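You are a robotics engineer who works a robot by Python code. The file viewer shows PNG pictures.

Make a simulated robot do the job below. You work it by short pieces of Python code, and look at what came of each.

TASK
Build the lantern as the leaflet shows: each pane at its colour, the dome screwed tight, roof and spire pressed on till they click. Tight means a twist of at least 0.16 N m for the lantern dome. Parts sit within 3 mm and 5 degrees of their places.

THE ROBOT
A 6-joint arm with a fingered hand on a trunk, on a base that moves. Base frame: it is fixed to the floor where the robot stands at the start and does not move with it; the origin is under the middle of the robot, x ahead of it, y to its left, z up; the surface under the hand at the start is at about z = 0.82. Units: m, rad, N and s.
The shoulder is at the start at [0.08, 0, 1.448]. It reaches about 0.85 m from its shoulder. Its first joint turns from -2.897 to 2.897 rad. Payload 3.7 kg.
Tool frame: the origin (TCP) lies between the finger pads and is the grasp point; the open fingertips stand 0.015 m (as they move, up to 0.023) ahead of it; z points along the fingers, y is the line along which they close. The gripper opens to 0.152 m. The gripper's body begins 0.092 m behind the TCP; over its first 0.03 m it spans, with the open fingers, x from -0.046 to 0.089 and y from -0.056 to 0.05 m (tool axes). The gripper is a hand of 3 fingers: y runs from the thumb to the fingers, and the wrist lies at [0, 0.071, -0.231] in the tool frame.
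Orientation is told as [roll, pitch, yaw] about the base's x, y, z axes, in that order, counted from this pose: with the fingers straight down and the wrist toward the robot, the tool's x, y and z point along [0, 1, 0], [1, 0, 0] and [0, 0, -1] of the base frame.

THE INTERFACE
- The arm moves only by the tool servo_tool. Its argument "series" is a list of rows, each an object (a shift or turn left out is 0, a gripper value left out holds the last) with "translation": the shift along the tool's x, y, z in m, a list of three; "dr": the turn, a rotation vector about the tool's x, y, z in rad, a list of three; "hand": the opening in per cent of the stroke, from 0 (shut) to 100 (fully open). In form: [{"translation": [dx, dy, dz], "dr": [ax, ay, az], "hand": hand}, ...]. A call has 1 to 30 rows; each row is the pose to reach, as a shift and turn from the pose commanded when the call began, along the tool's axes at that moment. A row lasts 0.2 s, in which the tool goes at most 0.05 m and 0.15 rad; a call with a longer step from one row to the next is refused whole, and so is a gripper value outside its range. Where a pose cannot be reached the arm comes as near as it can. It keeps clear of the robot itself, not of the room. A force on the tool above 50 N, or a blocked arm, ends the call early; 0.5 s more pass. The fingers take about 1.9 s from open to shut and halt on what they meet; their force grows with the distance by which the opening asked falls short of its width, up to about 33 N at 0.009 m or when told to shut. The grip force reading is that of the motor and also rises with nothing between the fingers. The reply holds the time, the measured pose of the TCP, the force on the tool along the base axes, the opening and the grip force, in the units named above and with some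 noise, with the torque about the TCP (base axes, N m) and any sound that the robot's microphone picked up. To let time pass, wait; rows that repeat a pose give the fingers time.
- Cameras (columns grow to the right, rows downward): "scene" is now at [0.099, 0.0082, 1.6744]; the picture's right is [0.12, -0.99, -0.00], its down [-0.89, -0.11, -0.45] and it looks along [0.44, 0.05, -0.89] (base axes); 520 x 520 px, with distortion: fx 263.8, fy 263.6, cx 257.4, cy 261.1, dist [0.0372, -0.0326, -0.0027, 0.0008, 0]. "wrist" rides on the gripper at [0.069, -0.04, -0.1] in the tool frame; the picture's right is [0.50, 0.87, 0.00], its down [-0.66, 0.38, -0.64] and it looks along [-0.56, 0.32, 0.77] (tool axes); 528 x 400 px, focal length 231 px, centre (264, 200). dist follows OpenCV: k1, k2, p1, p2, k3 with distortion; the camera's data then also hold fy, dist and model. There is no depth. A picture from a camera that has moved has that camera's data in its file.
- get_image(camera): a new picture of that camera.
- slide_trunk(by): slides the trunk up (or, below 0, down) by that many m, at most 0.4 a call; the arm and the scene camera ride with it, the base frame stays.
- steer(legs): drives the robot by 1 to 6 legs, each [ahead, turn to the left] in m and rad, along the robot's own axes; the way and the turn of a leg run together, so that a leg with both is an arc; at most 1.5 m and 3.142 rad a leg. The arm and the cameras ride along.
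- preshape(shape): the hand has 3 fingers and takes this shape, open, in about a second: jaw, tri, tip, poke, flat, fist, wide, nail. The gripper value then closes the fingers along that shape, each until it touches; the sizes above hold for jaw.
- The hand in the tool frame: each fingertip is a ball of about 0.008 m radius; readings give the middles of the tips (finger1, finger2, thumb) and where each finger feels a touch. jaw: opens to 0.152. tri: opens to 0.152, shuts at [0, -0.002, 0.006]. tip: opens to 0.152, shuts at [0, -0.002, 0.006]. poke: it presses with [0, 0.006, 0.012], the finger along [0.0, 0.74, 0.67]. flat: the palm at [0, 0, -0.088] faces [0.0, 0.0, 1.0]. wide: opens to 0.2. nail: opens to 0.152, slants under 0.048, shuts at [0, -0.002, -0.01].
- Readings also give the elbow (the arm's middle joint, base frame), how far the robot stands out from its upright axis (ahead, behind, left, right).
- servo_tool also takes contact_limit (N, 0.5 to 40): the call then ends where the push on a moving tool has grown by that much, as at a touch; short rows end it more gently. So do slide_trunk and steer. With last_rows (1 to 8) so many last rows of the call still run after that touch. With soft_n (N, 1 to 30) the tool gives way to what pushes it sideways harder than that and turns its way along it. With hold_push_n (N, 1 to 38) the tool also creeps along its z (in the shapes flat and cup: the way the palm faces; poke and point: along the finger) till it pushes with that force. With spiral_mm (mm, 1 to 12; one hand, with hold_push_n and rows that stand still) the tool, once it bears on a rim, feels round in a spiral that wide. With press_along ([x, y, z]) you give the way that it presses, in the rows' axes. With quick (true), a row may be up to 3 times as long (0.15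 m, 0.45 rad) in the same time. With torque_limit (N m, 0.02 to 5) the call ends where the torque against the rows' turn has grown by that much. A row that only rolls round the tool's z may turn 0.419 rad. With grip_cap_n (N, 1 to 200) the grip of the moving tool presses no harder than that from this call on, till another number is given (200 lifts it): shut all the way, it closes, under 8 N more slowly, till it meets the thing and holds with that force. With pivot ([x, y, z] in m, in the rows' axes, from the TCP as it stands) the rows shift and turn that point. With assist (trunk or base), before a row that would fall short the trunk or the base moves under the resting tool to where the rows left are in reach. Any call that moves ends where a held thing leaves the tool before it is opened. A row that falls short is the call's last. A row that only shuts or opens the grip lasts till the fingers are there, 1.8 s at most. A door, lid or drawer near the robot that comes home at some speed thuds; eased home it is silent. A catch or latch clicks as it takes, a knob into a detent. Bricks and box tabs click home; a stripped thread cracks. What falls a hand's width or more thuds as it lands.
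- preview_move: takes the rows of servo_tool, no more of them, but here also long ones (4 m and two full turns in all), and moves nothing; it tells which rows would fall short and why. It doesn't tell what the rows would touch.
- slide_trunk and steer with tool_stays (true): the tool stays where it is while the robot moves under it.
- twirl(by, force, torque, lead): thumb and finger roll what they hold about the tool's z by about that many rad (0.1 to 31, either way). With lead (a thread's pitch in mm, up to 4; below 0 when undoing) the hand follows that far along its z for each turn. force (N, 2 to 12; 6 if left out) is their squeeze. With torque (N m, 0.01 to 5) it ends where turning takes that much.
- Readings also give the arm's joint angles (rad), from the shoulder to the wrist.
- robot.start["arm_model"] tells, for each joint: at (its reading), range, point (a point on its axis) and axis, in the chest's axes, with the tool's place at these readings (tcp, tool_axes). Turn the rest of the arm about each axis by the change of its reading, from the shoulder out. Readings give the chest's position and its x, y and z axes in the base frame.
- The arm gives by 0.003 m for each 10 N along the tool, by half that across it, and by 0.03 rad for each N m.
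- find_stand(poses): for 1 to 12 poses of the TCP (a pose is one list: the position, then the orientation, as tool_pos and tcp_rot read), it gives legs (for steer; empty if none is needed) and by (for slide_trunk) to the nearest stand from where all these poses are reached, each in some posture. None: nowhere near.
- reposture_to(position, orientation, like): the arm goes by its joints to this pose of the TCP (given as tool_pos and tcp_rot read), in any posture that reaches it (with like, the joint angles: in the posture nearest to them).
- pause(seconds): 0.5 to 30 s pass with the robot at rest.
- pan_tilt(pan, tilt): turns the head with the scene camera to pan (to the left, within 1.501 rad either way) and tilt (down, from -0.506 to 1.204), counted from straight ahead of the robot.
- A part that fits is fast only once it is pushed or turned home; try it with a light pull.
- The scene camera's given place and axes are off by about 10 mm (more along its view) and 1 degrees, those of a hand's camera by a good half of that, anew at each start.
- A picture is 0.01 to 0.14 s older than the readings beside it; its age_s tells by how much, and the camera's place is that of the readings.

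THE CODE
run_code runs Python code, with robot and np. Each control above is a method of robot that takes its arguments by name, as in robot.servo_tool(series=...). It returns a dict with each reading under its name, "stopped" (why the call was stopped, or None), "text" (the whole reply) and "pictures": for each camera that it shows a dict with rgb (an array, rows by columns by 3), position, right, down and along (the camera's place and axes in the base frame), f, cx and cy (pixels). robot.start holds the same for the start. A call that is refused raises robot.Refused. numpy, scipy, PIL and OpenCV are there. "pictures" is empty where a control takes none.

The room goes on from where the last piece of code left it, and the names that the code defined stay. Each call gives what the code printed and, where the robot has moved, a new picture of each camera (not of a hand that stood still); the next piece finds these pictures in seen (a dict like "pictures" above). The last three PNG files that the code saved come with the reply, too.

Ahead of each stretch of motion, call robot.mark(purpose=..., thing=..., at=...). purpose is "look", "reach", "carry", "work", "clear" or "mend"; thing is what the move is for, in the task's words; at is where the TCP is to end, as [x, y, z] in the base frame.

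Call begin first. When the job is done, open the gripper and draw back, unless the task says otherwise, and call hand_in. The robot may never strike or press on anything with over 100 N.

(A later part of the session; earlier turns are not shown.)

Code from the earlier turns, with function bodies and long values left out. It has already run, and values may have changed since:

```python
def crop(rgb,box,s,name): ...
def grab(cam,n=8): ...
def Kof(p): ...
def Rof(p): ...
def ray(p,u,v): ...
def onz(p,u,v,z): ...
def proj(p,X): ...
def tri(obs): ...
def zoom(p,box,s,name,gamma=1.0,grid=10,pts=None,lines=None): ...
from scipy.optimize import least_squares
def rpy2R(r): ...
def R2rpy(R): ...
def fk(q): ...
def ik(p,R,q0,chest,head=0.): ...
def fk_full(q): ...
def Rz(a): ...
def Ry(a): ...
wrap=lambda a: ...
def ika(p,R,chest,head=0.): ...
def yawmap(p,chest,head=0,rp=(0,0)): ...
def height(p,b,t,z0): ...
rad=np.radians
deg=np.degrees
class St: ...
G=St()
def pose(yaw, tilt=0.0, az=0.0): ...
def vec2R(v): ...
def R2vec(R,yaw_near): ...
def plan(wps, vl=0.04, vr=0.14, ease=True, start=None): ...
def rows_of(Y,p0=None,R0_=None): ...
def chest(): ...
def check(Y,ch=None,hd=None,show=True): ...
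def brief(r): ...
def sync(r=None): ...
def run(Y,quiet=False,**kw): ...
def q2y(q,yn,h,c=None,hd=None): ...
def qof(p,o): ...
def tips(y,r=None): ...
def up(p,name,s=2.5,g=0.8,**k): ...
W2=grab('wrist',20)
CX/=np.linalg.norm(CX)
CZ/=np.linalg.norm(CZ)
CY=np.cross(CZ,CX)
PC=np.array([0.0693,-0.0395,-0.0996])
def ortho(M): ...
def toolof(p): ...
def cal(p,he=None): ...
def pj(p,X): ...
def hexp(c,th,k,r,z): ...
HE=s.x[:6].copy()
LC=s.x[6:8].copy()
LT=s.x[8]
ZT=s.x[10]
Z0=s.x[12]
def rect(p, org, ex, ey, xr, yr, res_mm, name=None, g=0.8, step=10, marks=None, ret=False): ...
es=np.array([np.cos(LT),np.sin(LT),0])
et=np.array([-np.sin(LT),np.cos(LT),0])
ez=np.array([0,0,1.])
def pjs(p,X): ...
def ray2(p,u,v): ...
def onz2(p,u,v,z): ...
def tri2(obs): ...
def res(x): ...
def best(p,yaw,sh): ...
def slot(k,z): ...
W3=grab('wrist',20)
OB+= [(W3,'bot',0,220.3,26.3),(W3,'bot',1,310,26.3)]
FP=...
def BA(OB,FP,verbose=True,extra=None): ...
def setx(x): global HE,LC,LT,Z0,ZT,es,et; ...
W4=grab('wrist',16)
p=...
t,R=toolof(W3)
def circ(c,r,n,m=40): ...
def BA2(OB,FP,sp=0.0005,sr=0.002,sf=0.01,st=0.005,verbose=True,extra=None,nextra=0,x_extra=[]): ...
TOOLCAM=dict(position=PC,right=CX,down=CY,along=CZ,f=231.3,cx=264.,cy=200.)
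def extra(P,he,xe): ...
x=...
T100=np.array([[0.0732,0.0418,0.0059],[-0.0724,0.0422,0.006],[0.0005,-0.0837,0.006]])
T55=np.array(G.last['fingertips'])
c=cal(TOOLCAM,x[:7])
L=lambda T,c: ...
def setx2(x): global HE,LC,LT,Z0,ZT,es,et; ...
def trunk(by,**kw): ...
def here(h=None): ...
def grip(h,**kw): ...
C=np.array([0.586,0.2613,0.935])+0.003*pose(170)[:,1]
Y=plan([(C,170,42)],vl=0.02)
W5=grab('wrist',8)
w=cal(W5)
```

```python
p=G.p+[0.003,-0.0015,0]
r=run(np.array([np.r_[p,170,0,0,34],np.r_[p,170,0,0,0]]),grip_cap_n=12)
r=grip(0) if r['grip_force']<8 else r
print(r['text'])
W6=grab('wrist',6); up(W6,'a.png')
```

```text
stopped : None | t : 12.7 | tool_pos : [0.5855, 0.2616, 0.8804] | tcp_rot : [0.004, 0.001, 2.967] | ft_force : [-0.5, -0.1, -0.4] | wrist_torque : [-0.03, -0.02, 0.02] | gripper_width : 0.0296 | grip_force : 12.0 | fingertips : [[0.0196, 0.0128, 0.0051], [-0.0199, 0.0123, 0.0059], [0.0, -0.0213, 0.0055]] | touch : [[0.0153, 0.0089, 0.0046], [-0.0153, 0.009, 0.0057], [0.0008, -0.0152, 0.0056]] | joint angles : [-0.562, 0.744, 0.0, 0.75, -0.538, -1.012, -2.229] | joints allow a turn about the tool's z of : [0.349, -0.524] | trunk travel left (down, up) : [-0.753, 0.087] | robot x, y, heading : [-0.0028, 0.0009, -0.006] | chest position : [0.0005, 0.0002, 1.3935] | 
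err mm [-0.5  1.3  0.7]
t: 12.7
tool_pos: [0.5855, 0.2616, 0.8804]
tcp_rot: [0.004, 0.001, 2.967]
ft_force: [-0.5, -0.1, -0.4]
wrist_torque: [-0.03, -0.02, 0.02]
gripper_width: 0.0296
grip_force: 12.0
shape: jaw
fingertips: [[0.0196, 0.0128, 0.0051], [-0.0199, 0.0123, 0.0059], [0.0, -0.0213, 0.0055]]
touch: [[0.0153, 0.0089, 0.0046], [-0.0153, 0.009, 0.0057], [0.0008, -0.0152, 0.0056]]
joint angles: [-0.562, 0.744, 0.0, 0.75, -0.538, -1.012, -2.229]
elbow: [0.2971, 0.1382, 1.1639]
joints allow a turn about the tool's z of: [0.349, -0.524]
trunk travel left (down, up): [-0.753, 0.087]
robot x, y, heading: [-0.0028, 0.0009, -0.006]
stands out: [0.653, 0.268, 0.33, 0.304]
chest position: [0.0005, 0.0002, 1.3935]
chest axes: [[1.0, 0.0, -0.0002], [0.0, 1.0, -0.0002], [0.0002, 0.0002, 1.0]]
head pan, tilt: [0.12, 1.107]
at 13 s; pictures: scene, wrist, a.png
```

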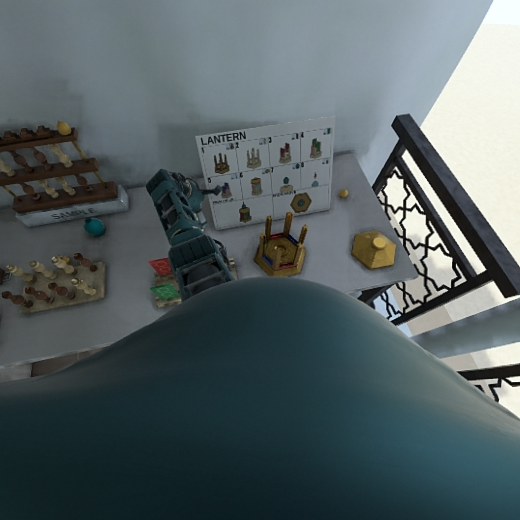

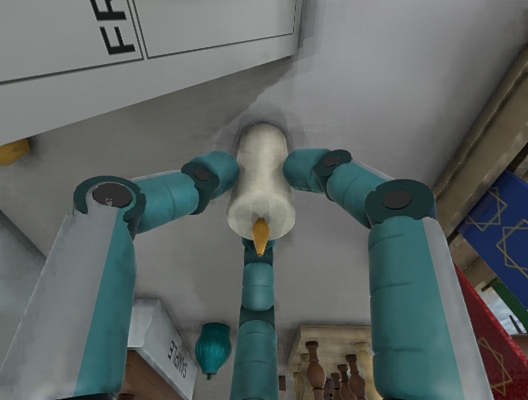

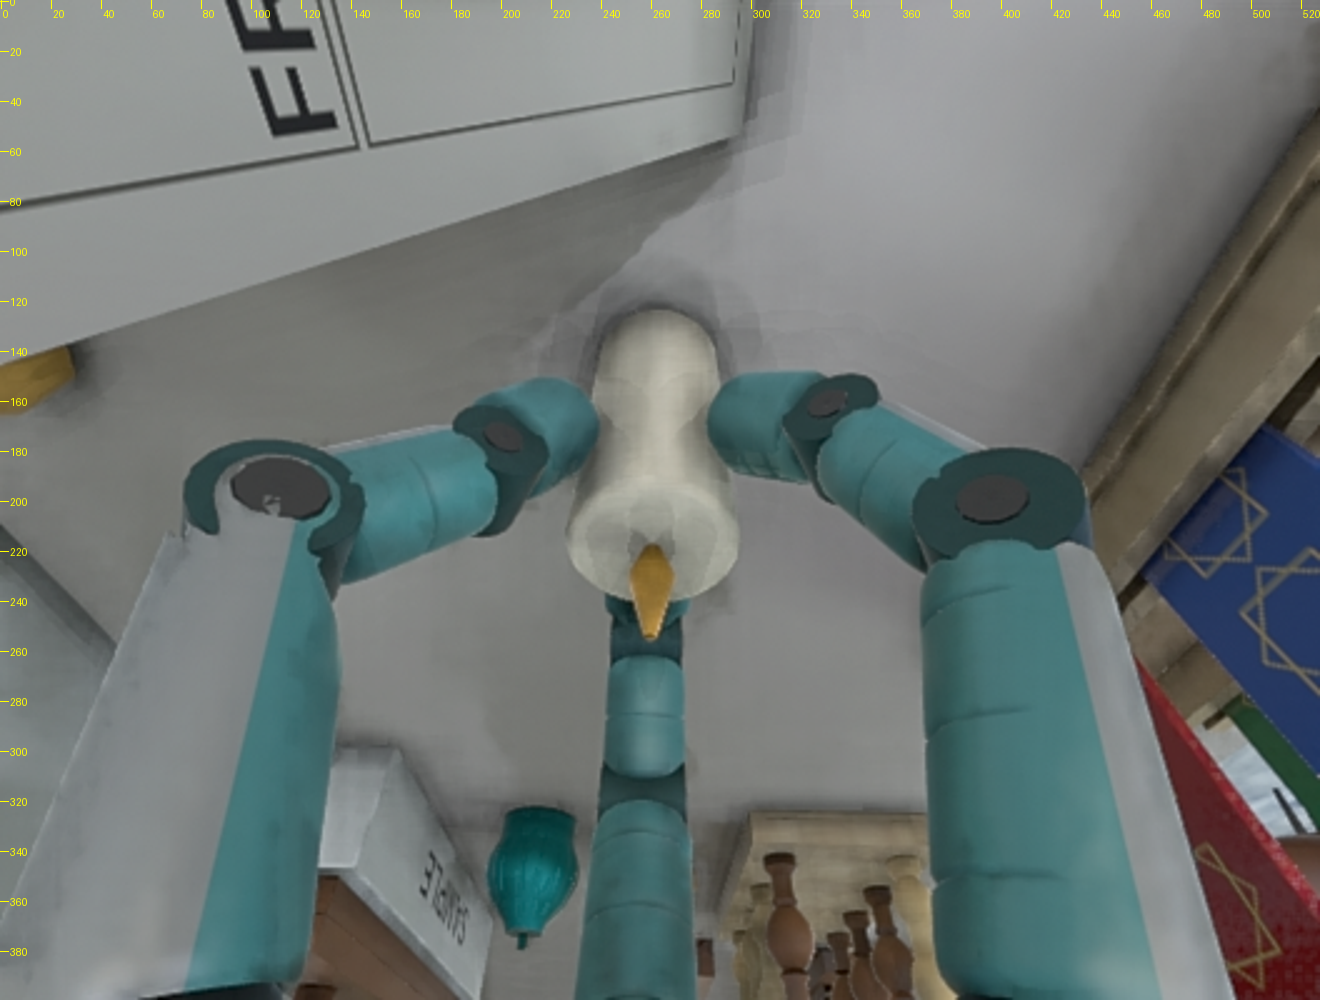

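```python
YL=deg(LT)
tgt=np.r_[LC,0]-0.0015*pose(YL+120)[:,1]
robot.mark(purpose='carry',thing='candle',at=[tgt[0],tgt[1],0.905])
r=trunk(0.085)
Y=plan([([0.562,0.17,1.03],158,0),([tgt[0],tgt[1],1.04],YL+120,0)]); print(check(Y,show=False))
r=run(Y)
W7=grab('wrist',16); w=cal(W7)
def hexlines(w,c=None,th=None):
    c=LC if c is None else c; th=LT if th is None else th
    return [pj(w,np.array([hexp(c,th,k,r,z) for k in range(7)])) for r,z in ((0.0712,ZT),(0.0902,Z0))]
up(W7,'a.png',lines=hexlines(w)+[pj(w,circ([*LC,0.859],0.018,ez))])
```

```text
stopped : None | t : 14.3 | tool_pos : [0.5849, 0.2612, 0.9647] | tcp_rot : [0.004, 0.001, 2.967] | ft_force : [-0.8, -0.7, -1.5] | wrist_torque : [-0.01, 0.02, 0.0] | gripper_width : 0.03 | grip_force : 11.8 | fingertips : [[0.0196, 0.0128, 0.0051], [-0.0199, 0.0123, 0.0059], [0.0005, -0.0192, 0.0063]] | touch : [[0.0158, 0.0083, 0.0047], [-0.0145, 0.0089, 0.0062], [0.0007, -0.0148, 0.0068]] | joint angles : [-0.562, 0.74, 0.0, 0.77, -0.534, -1.023, -2.238] | trunk travel left (down, up) : [-0.838, 0.002] | robot x, y, heading : [-0.0028, 0.0009, -0.006] | chest position : [-0.0005, 0.0011, 1.4745] | 
0.42969238019282274
stopped : None | t : 17.0 | tool_pos : [0.5158, -0.0318, 1.0426] | tcp_rot : [-0.003, -0.002, 2.426] | ft_force : [-0.4, 0.2, -0.6] | wrist_torque : [-0.02, -0.03, -0.04] | gripper_width : 0.03 | grip_force : 12.2 | fingertips : [[0.0196, 0.0128, 0.0051], [-0.0199, 0.0123, 0.0059], [0.0005, -0.0192, 0.0063]] | touch : [[0.0149, 0.0095, 0.005], [-0.015, 0.0095, 0.0066], [0.001, -0.0152, 0.0058]] | joint angles : [-0.037, 0.328, 0.0, 1.812, -0.45, -1.588, -2.527] | joints allow a turn about the tool's z of : [0.873, -0.349] | trunk travel left (down, up) : [-0.838, 0.002] | robot x, y, heading : [-0.0028, 0.0009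, -0.006] | chest position : [-0.0006, 0.0011, 1.4745] | 
err mm [-0.9 -1.8  2.6]
at 17 s; pictures: scene, wrist, a.png
```

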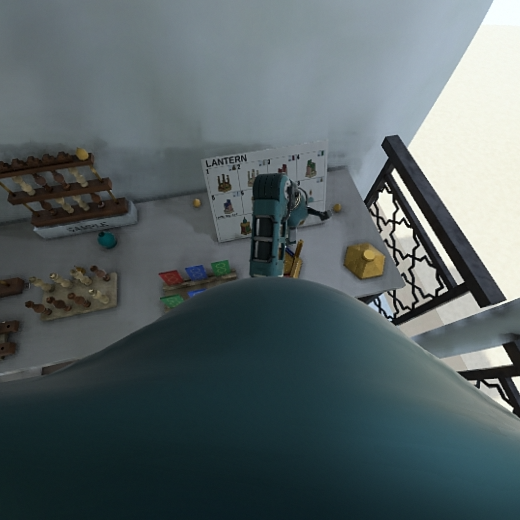

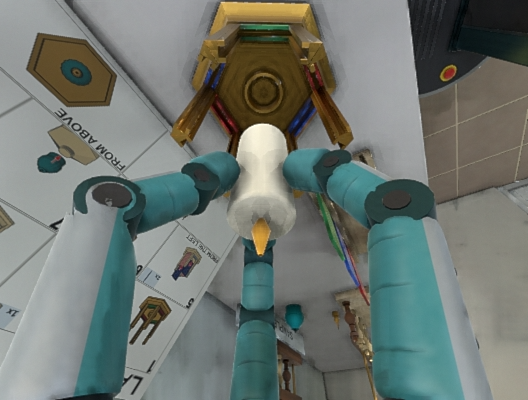

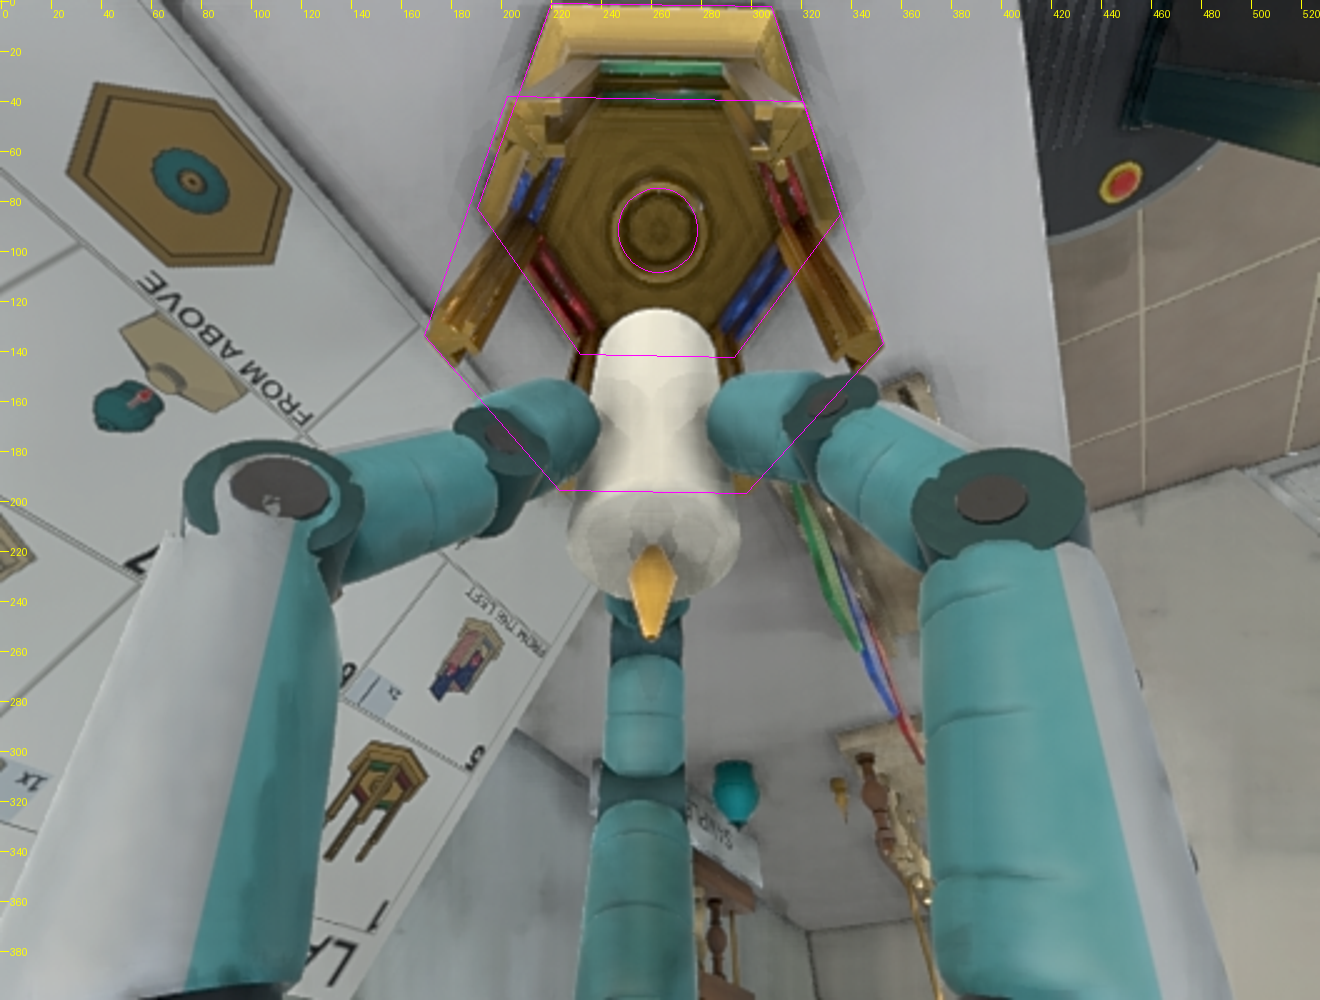

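```python
PC=np.array([0.0693,-0.04,-0.1]); TOOLCAM['position']=PC
def meas():
    q=robot.get_image(camera='wrist')['pictures']['wrist']; return toolof(q)
def resync():
    G.p,G.R=meas(); G.yaw=R2vec(G.R,G.yaw)[0]; return G.p,R2vec(G.R,G.yaw)
print(resync())
Y=plan([([tgt[0],tgt[1],0.99],YL+120,0),([tgt[0],tgt[1],0.925],YL+120,0)],vl=0.025); print(check(Y,show=False))
r=run(Y)
W8=grab('wrist',16); w=cal(W8); t,R=toolof(W8); print(t,R2vec(R,G.yaw))
cb=t+R@[0,0.0015,0.057]
zoom(W8,(200,70,325,250),7,'a.png',0.8,lines=[pj(w,circ([*LC,0.859],rr,ez)) for rr in (0.018,0.0215)]+[pj(w,circ(cb,0.017,R[:,2]))])
```

```text
(array([ 0.5156, -0.0299,  1.0429]), array([139.2799,   0.0544,   0.2812]))
0.4564429748492711
stopped : None | t : 18.6 | tool_pos : [0.5172, -0.0303, 0.9261] | tcp_rot : [0.007, 0.002, 2.421] | ft_force : [1.0, 1.3, -0.8] | wrist_torque : [0.01, -0.01, -0.01] | gripper_width : 0.0299 | grip_force : 12.1 | fingertips : [[0.0196, 0.0128, 0.0051], [-0.0199, 0.0123, 0.0059], [0.0005, -0.0192, 0.0063]] | touch : [[0.0146, 0.0094, 0.0052], [-0.0157, 0.0087, 0.0047], [0.001, -0.015, 0.006]] | joint angles : [-0.045, 0.26, 0.0, 1.449, -0.503, -1.213, -2.318] | joints allow a turn about the tool's z of : [5.411, -0.524] | trunk travel left (down, up) : [-0.838, 0.002] | robot x, y, heading : [-0.0028, 0.0009, -0.006] | chest position : [-0.0006, 0.0009, 1.4744] | 
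err mm [ 0.5 -0.3  1.1]
[ 0.5167 -0.0292  0.924 ] [138.8003  -0.2786  -0.3382]
at 19 s; pictures: scene, wrist, a.png
```

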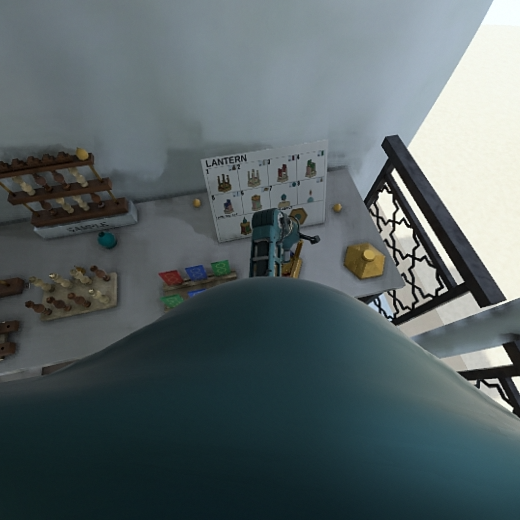

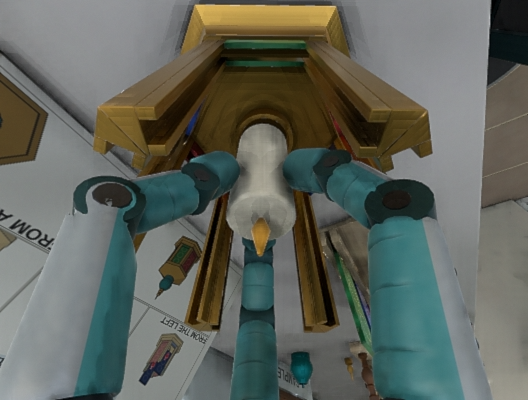

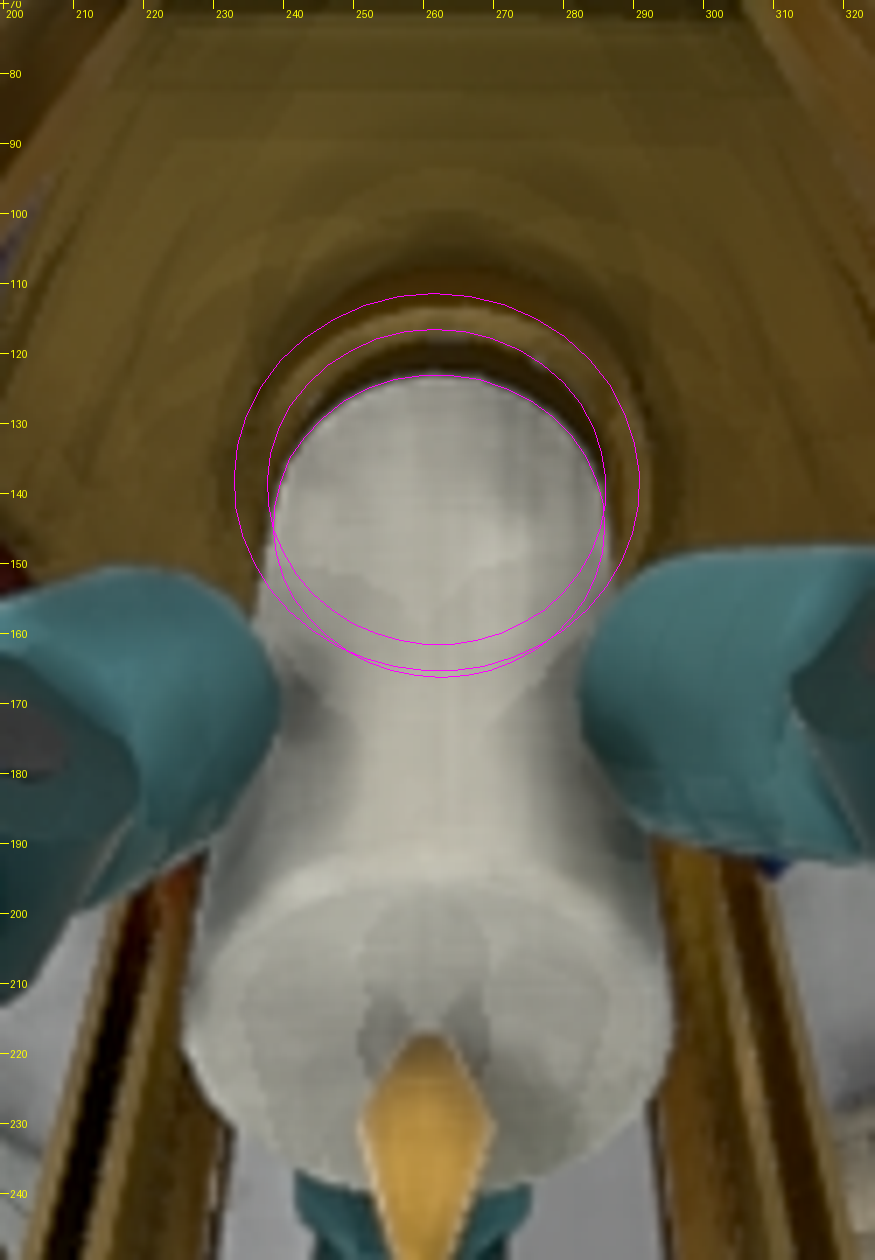

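```python
zoom(W8,(85,0,265,180),7,'a.png',0.8,lines=hexlines(cal(W8)))
zoom(W8,(265,0,445,180),7,'b.png',0.8,lines=hexlines(cal(W8)))
zoom(W7,(160,0,365,150),7,'c.png',0.8)
```

```text
at 19 s; pictures: a.png, b.png, c.png
```

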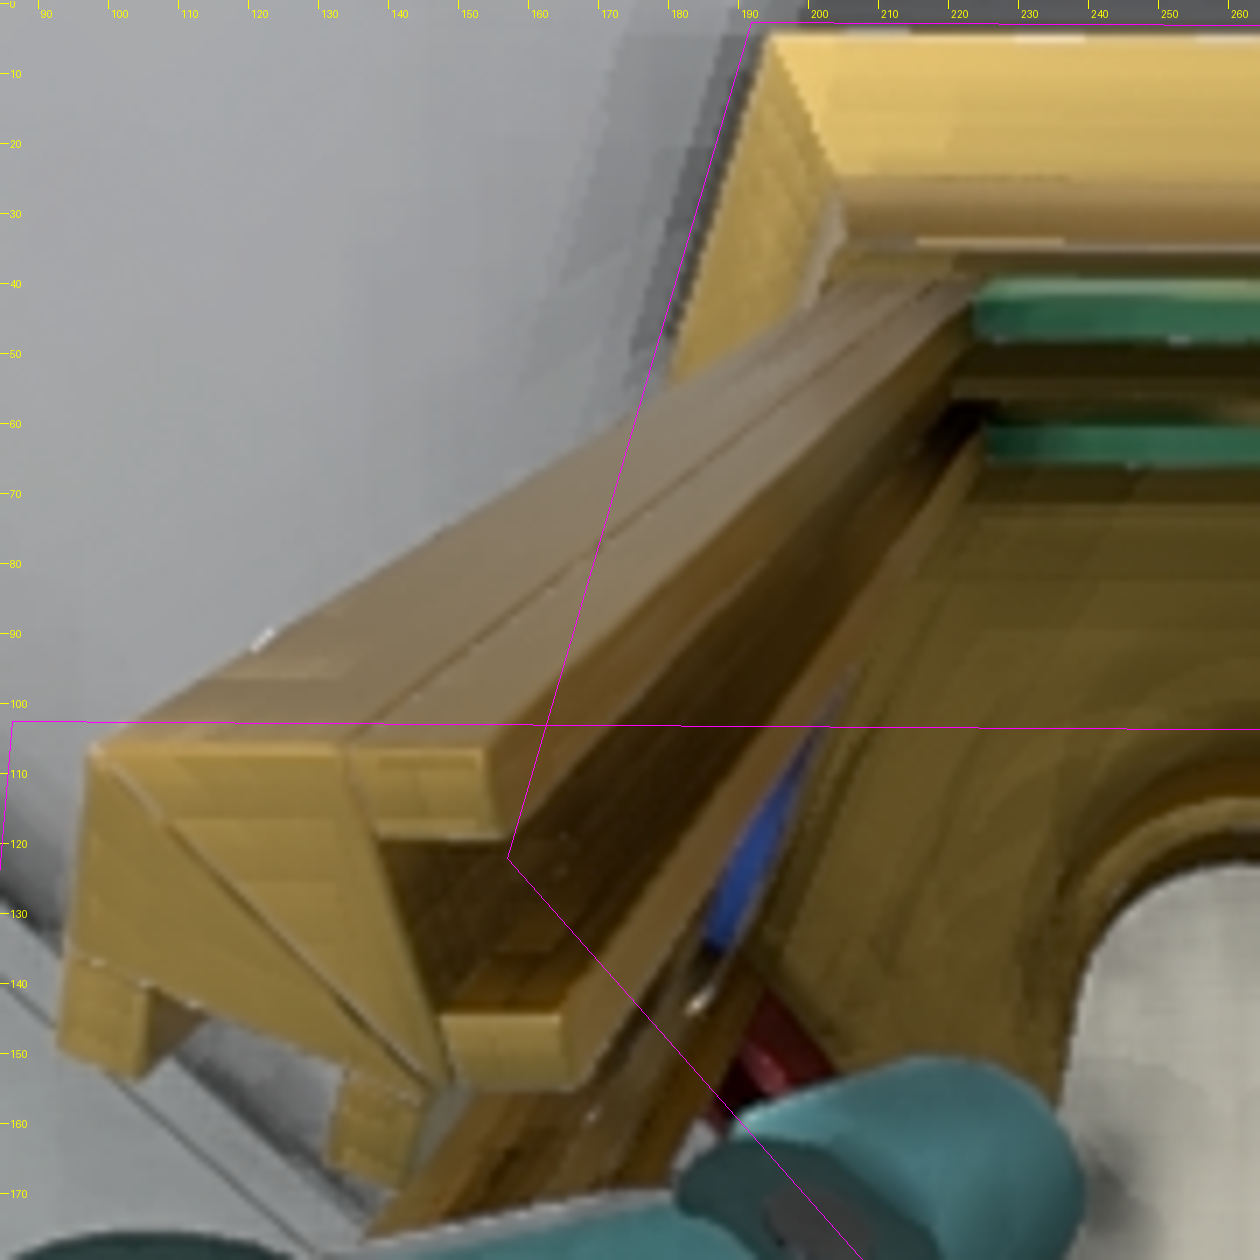

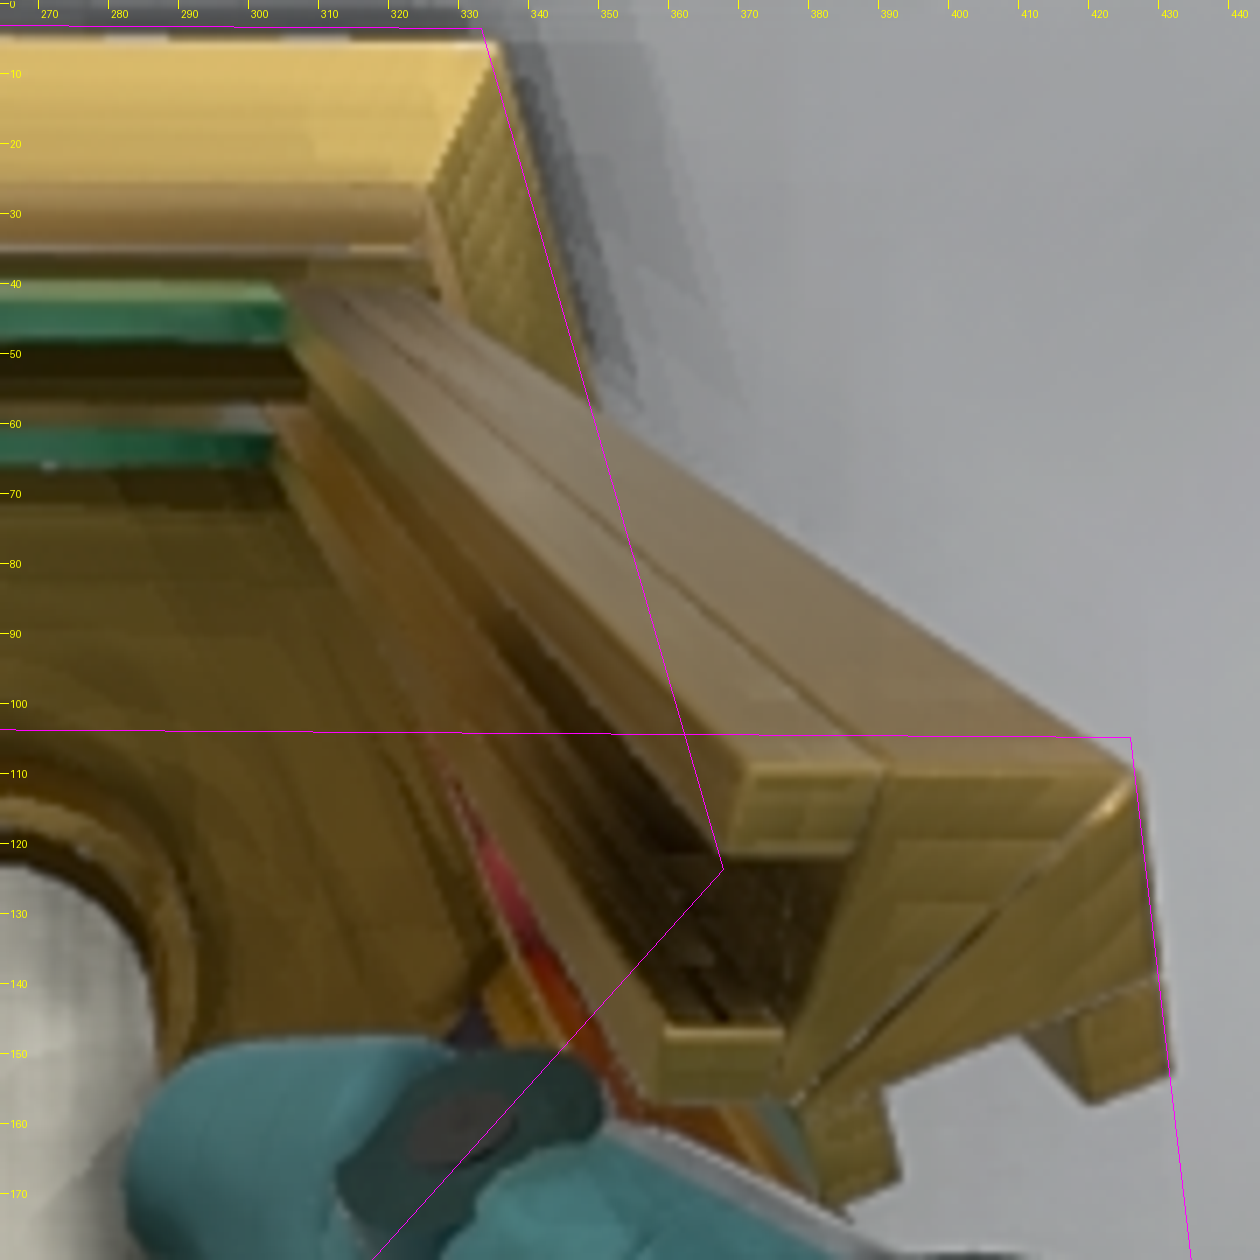

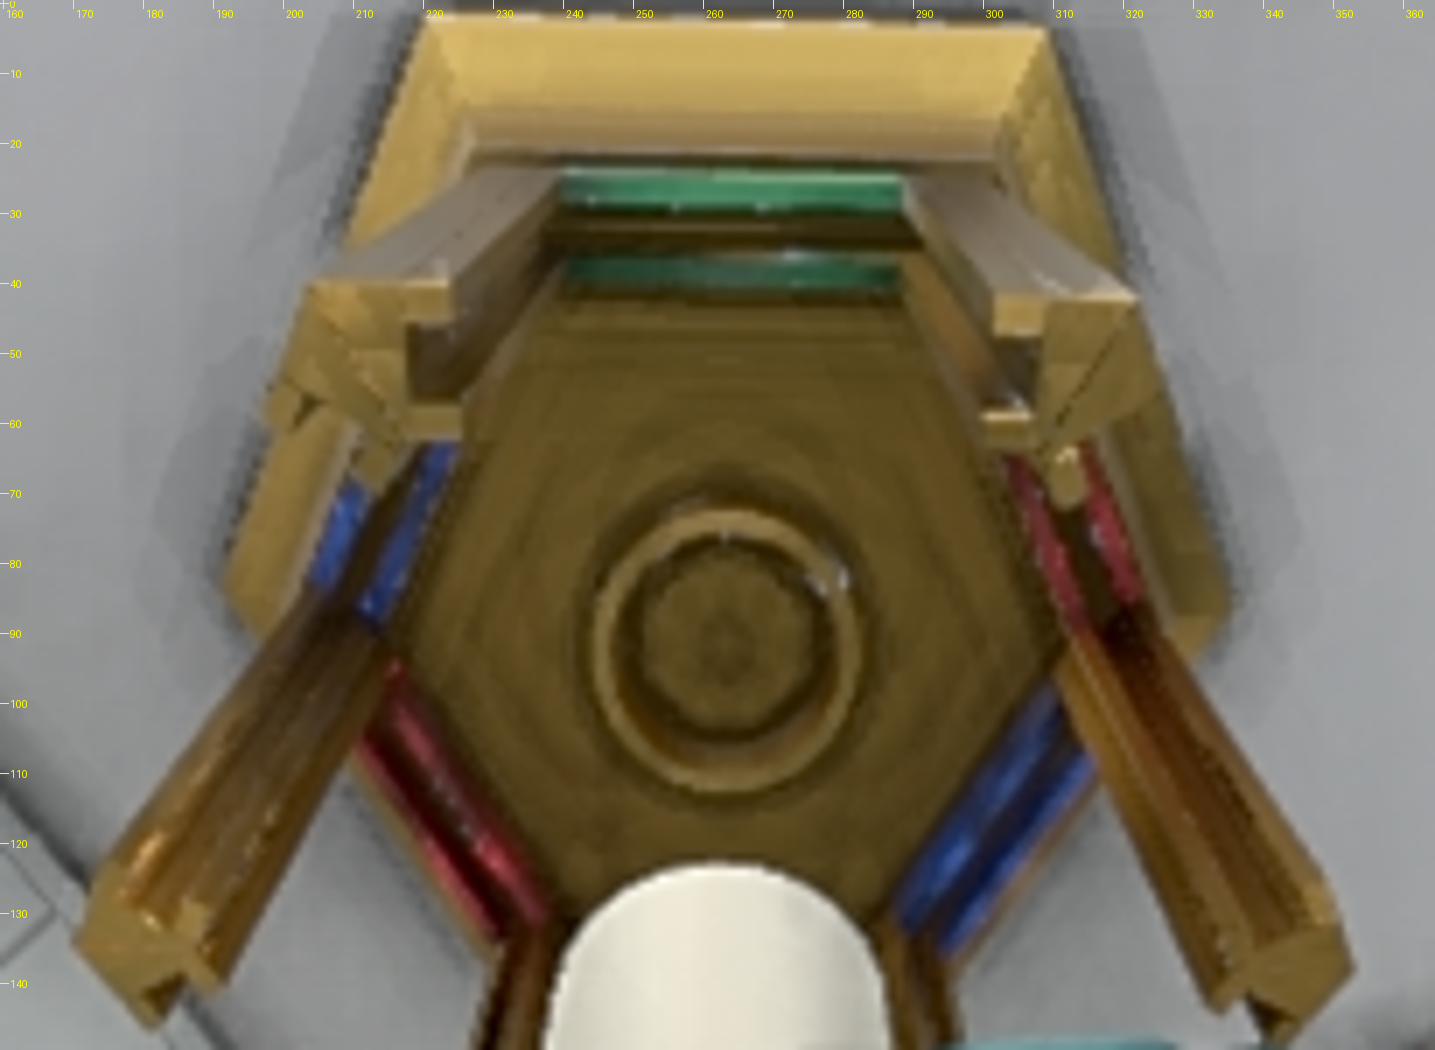

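```python
OB+=[(W8,'top',4,97.3,106),(W8,'top',3,426.7,109.5),(W8,'bot',4,194,4.3),(W8,'bot',3,335.5,5),
     (W7,'top',4,203.7,39.7),(W7,'top',3,322,41.7),(W7,'top',5,169.7,134.7),(W7,'top',2,353.2,137.7),(W7,'bot',4,220,1.5),(W7,'bot',3,308.7,3.3),(W7,'bot',5,191,83.5),(W7,'bot',2,335.5,86.5)]
FP['cup']=[(W2,270.2,97),(W7,263.3,92.6)]
FP['lfF'].append((W5,133,50));FP['lfcorner'].append((W5,287.3,28.3))
def extra2(P,he,xe):
    c=cal(TOOLCAM,he)
    # apex of the far fingertip's ball in the picture
    o=extra(P,he,xe)
    for t,v in ((T100[1],262.0),(T55[1],226.7)):
        o.append((pj(c,circ(t,0.0085,t-c['position']))[:,1].min()-v)/1.5)
    return o
x,P=BA2(OB,FP,extra=extra2,x_extra=[0.08,-0.015],sf=1e-4,sp=0.0007,sr=0.003); print(P['cup'],P['ctop'],np.round(extra2(P,x[:7],x[-2:]),1))
setx2(x)
# base pose as seen from this very picture
def lant_from(p,obs):
    w=cal(p)
    def f(y): return np.r_[np.concatenate([pj(w,hexp(y[:2],y[2],k,*((x[10],ZT+y[3]) if n=='top' else (x[12],Z0+y[3]))))[0]-[u,v] for n,k,u,v in obs])]
    s=least_squares(f,np.r_[LC,LT,0],x_scale=0.001); return s.x,s.fun.round(1)
print(lant_from(W8,[o[1:] for o in OB if o[0] is W8]))
w=cal(W8); cb=t+R@[0,0.0015,0.057];print('candle bottom',cb)
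zoom(W8,(200,70,325,250),7,'a.png',0.8,lines=[pj(w,circ([*LC,P['cup'][2]],rr,ez)) for rr in (0.018,0.0215)]+[pj(w,circ(cb,0.017,R[:,2]))])
rect(w,[*LC,ZT],-Rz(rad(60))@et,Rz(rad(60))@es,(-50,50),(-70,-35),0.07,'b.png',step=2)
```

```text
[ 0.0034 -0.0028  0.0047 -0.0111 -0.0006 -0.0137  0.      0.5148 -0.0287  0.3305  0.0712  0.969   0.0901  0.8265] 18.93754710381657 cost 26.54522821879988 rms 0.2732864336473441
sd [0.0004 0.0008 0.001  0.0022 0.0023 0.0018 0.0001 0.0005 0.0005 0.0025 0.0003 0.0012 0.0003 0.0015]
[[0.2, -0.1, -0.4, 0.6, -0.5, 3.8], [0.0, -0.1, 1.0, -1.3, -2.1, 2.9], [-0.6, -0.4, 0.0, 1.2, -1.8, -1.8], [0.3, 0.4, 0.1, -0.9, 3.1, -1.2], [-0.7, 0.3, -0.8, -1.3, -0.8, -1.5], [-0.3, -0.1, 0.1, 1.0, 1.0, 0.1], [-0.2, 0.3, -0.1, -0.0, -0.0, -0.7], [0.4, -0.4, 0.2, -0.2, 0.0, 0.5]] [ 0.0811 -0.0175]
[ 0.5146 -0.0287  0.8581] [0.5856 0.2611 0.8933] [ 0.  -0.  -0.2 -0.1  0.   0.2  0.  -0.2 -1.   1.4 -0.1  0.3]
(array([ 0.5141, -0.0283,  0.3288, -0.0009]), array([-0. ,  0. ,  0.2, -0.3,  0.1, -0. , -0.6,  0.7]))
candle bottom [ 0.5153 -0.0286  0.867 ]
at 19 s; pictures: a.png, b.png
```

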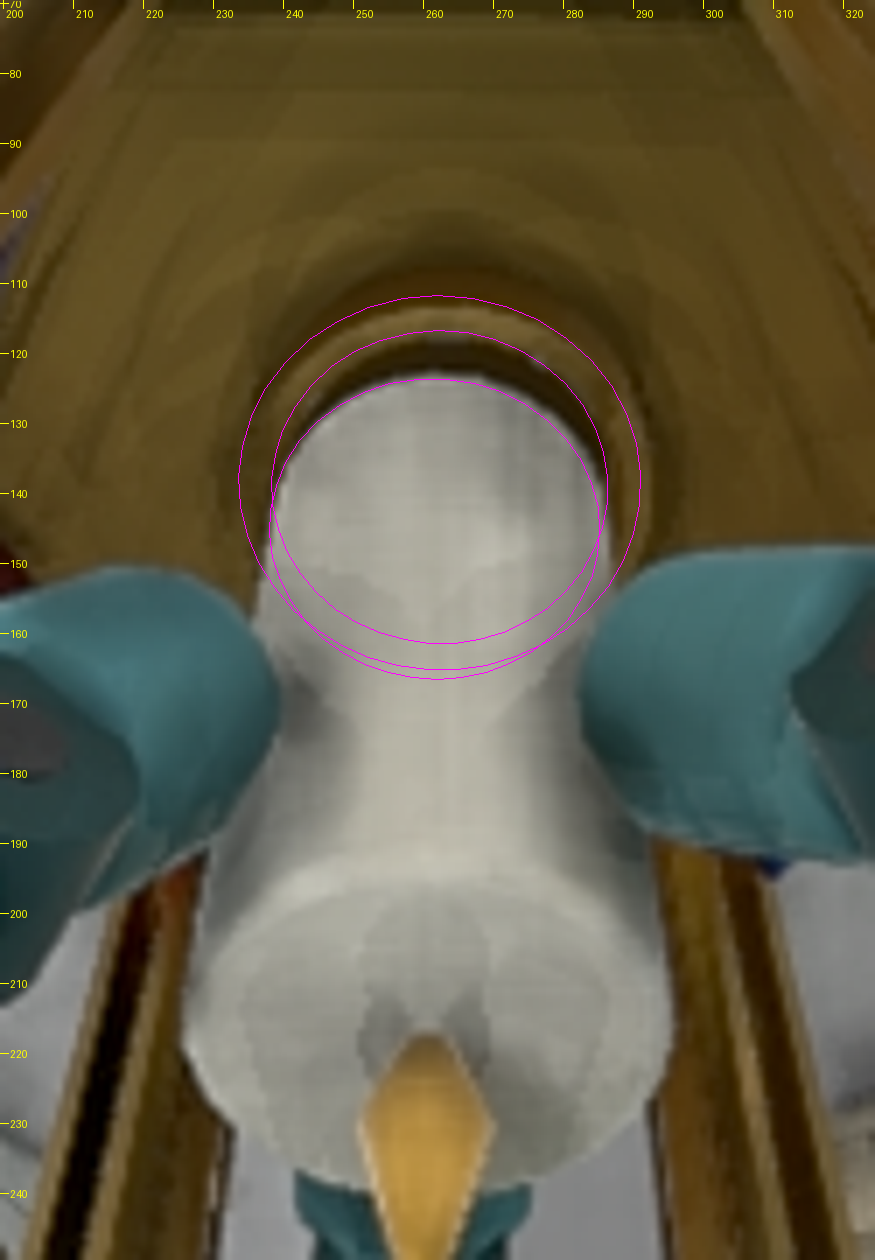

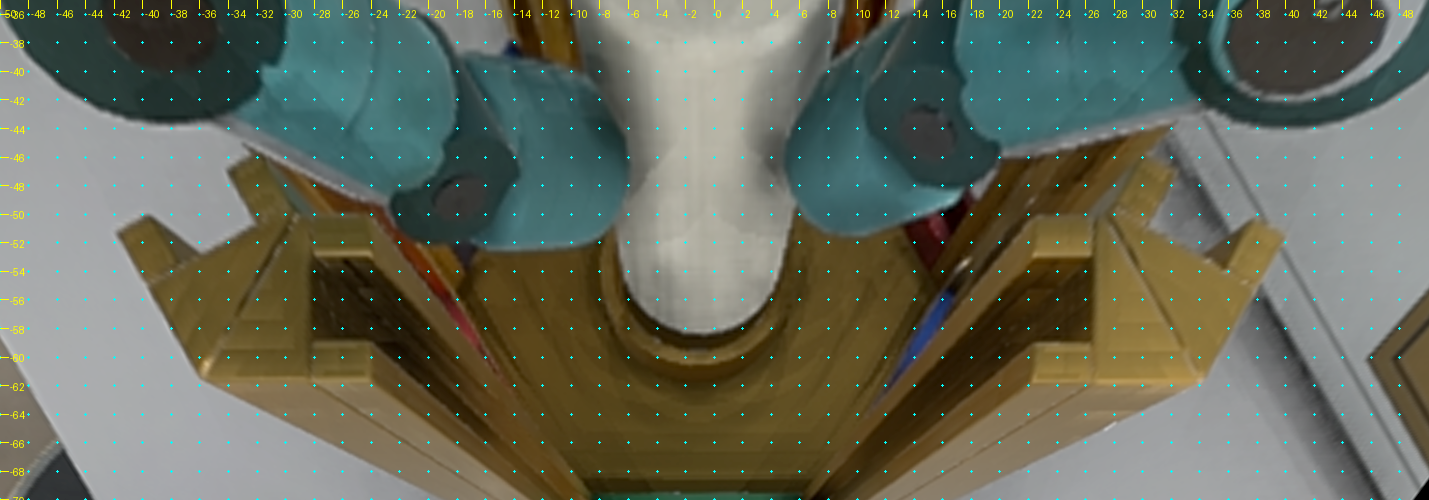

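```python
resync(); o=R2vec(G.R,G.yaw)
p=G.p+[-0.0009,0.0003,0]
Y=np.array([np.r_[p[:2],z,o,0] for z in (0.920,0.916,0.912,0.909,0.906,0.904,0.902,0.900,0.898,0.896,0.894)])
r=run(Y,contact_limit=4)
print(meas()[0])
W9=grab('wrist',8); zoom(W9,(180,50,345,260),6,'a.png',0.8)
```

```text
t: 20.8
tool_pos: [0.5177, -0.0284, 0.907]
tcp_rot: [0.005, 0.001, 2.421]
ft_force: [-0.6, 0.6, 0.9]
wrist_torque: [0.03, 0.0, -0.02]
gripper_width: 0.0301
grip_force: 12.3
shape: jaw
fingertips: [[0.0196, 0.0128, 0.0051], [-0.0199, 0.012, 0.0049], [0.0005, -0.0192, 0.0063]]
touch: [[0.0148, 0.0089, 0.0051], [-0.0148, 0.0093, 0.0048], [0.0006, -0.0148, 0.0063]]
joint angles: [-0.047, 0.258, 0.0, 1.389, -0.515, -1.159, -2.285]
elbow: [0.2008, 0.0042, 1.1554]
joints allow a turn about the tool's z of: [2.269, -0.524]
trunk travel left (down, up): [-0.835, 0.005]
robot x, y, heading: [-0.0028, 0.0009, -0.006]
stands out: [0.573, 0.268, 0.304, 0.304]
chest position: [-0.0007, 0.0009, 1.4744]
chest axes: [[1.0, 0.0, 0.0], [0.0, 1.0, 0.0], [0.0, 0.0, 1.0]]
head pan, tilt: [0.12, 1.107]
stopped in row 8: the force on the tool changed by as much as was asked; the commanded pose now lies on the row's line, as far along as the tool got
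[ 0.5178 -0.0303  0.9077]
at 21 s; pictures: scene, wrist, a.png
```

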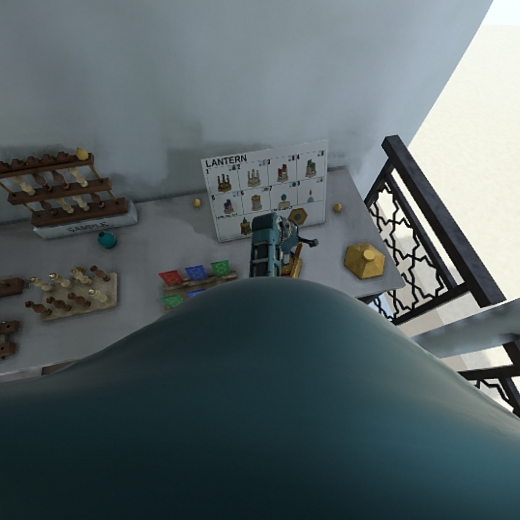

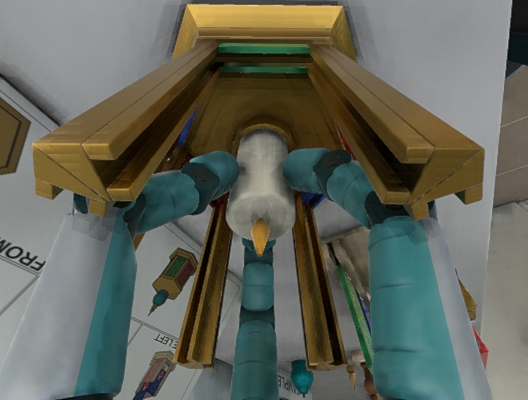

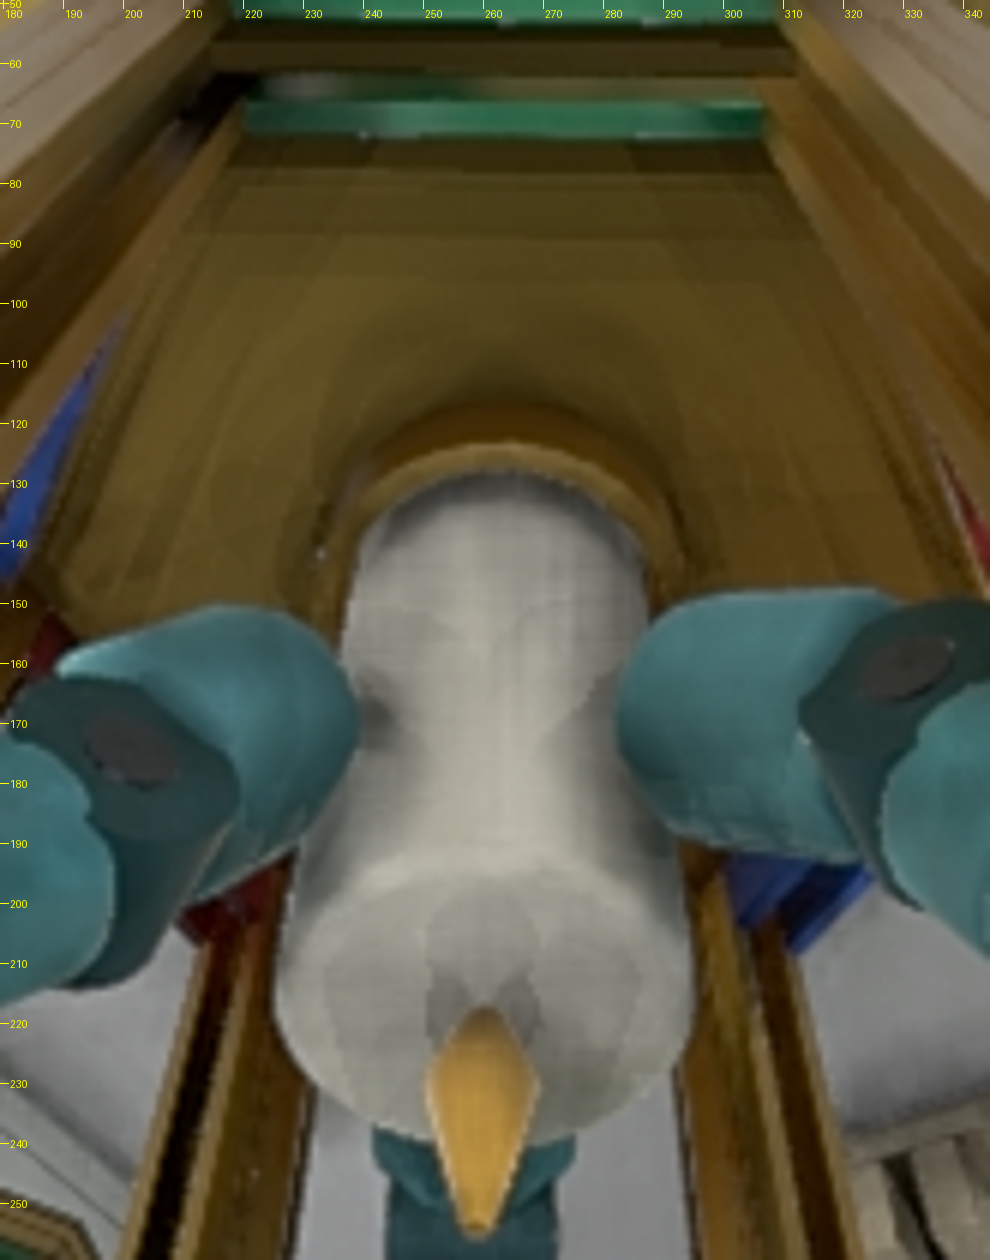

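```python
robot.mark(purpose='clear',thing='candle',at=[0.516,-0.029,1.02])
G.p=np.array([0.5163,-0.0293,0.907]); o=R2vec(G.R,G.yaw)
r=grip(33)
W10=grab('wrist',4)
if r['grip_force']<3 and not r.get('touch'):
    Y=plan([([0.5163,-0.0293,0.99],YL+120,33),([0.5163,-0.0293,1.02],YL+122,33)],vl=0.03); print(check(Y,show=False))
    r=run(Y)
W11=grab('wrist',16); up(W11,'a.png',lines=hexlines(cal(W11)))
```

```text
stopped : None | t : 22.0 | tool_pos : [0.5175, -0.0284, 0.9066] | tcp_rot : [0.005, 0.001, 2.421] | ft_force : [0.0, 0.0, -0.4] | mean force : [-0.08, -0.15, 0.67] | wrist_torque : [-0.03, -0.01, -0.01] | gripper_width : 0.0507 | grip_force : 0.0 | fingertips : [[0.0289, 0.0174, 0.0055], [-0.0287, 0.0161, 0.0062], [-0.0007, -0.0326, 0.0057]] | joint angles : [-0.047, 0.258, 0.0, 1.386, -0.515, -1.157, -2.283] | joints allow a turn about the tool's z of : [2.269, -0.524] | trunk travel left (down, up) : [-0.835, 0.005] | robot x, y, heading : [-0.0028, 0.0009, -0.006] | chest position : [-0.0008, 0.0009, 1.4744] | 
err mm [ 1.2  0.9 -0.4]
0.4811368681024377
stopped : None | t : 23.6 | tool_pos : [0.5148, -0.0298, 1.0214] | tcp_rot : [-0.001, 0.002, 2.463] | ft_force : [-0.6, 0.0, 0.4] | wrist_torque : [-0.02, -0.01, -0.01] | gripper_width : 0.0506 | grip_force : 0.1 | fingertips : [[0.0289, 0.0174, 0.0055], [-0.0292, 0.0175, 0.0058], [-0.0007, -0.0326, 0.0057]] | joint angles : [-0.038, 0.295, 0.0, 1.766, -0.438, -1.501, -2.522] | joints allow a turn about the tool's z of : [1.047, -0.349] | trunk travel left (down, up) : [-0.835, 0.005] | robot x, y, heading : [-0.0028, 0.0009, -0.006] | chest position : [-0.0006, 0.001, 1.4744] | 
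err mm [-1.5 -0.5  1.4]
at 24 s; pictures: scene, wrist, a.png
```

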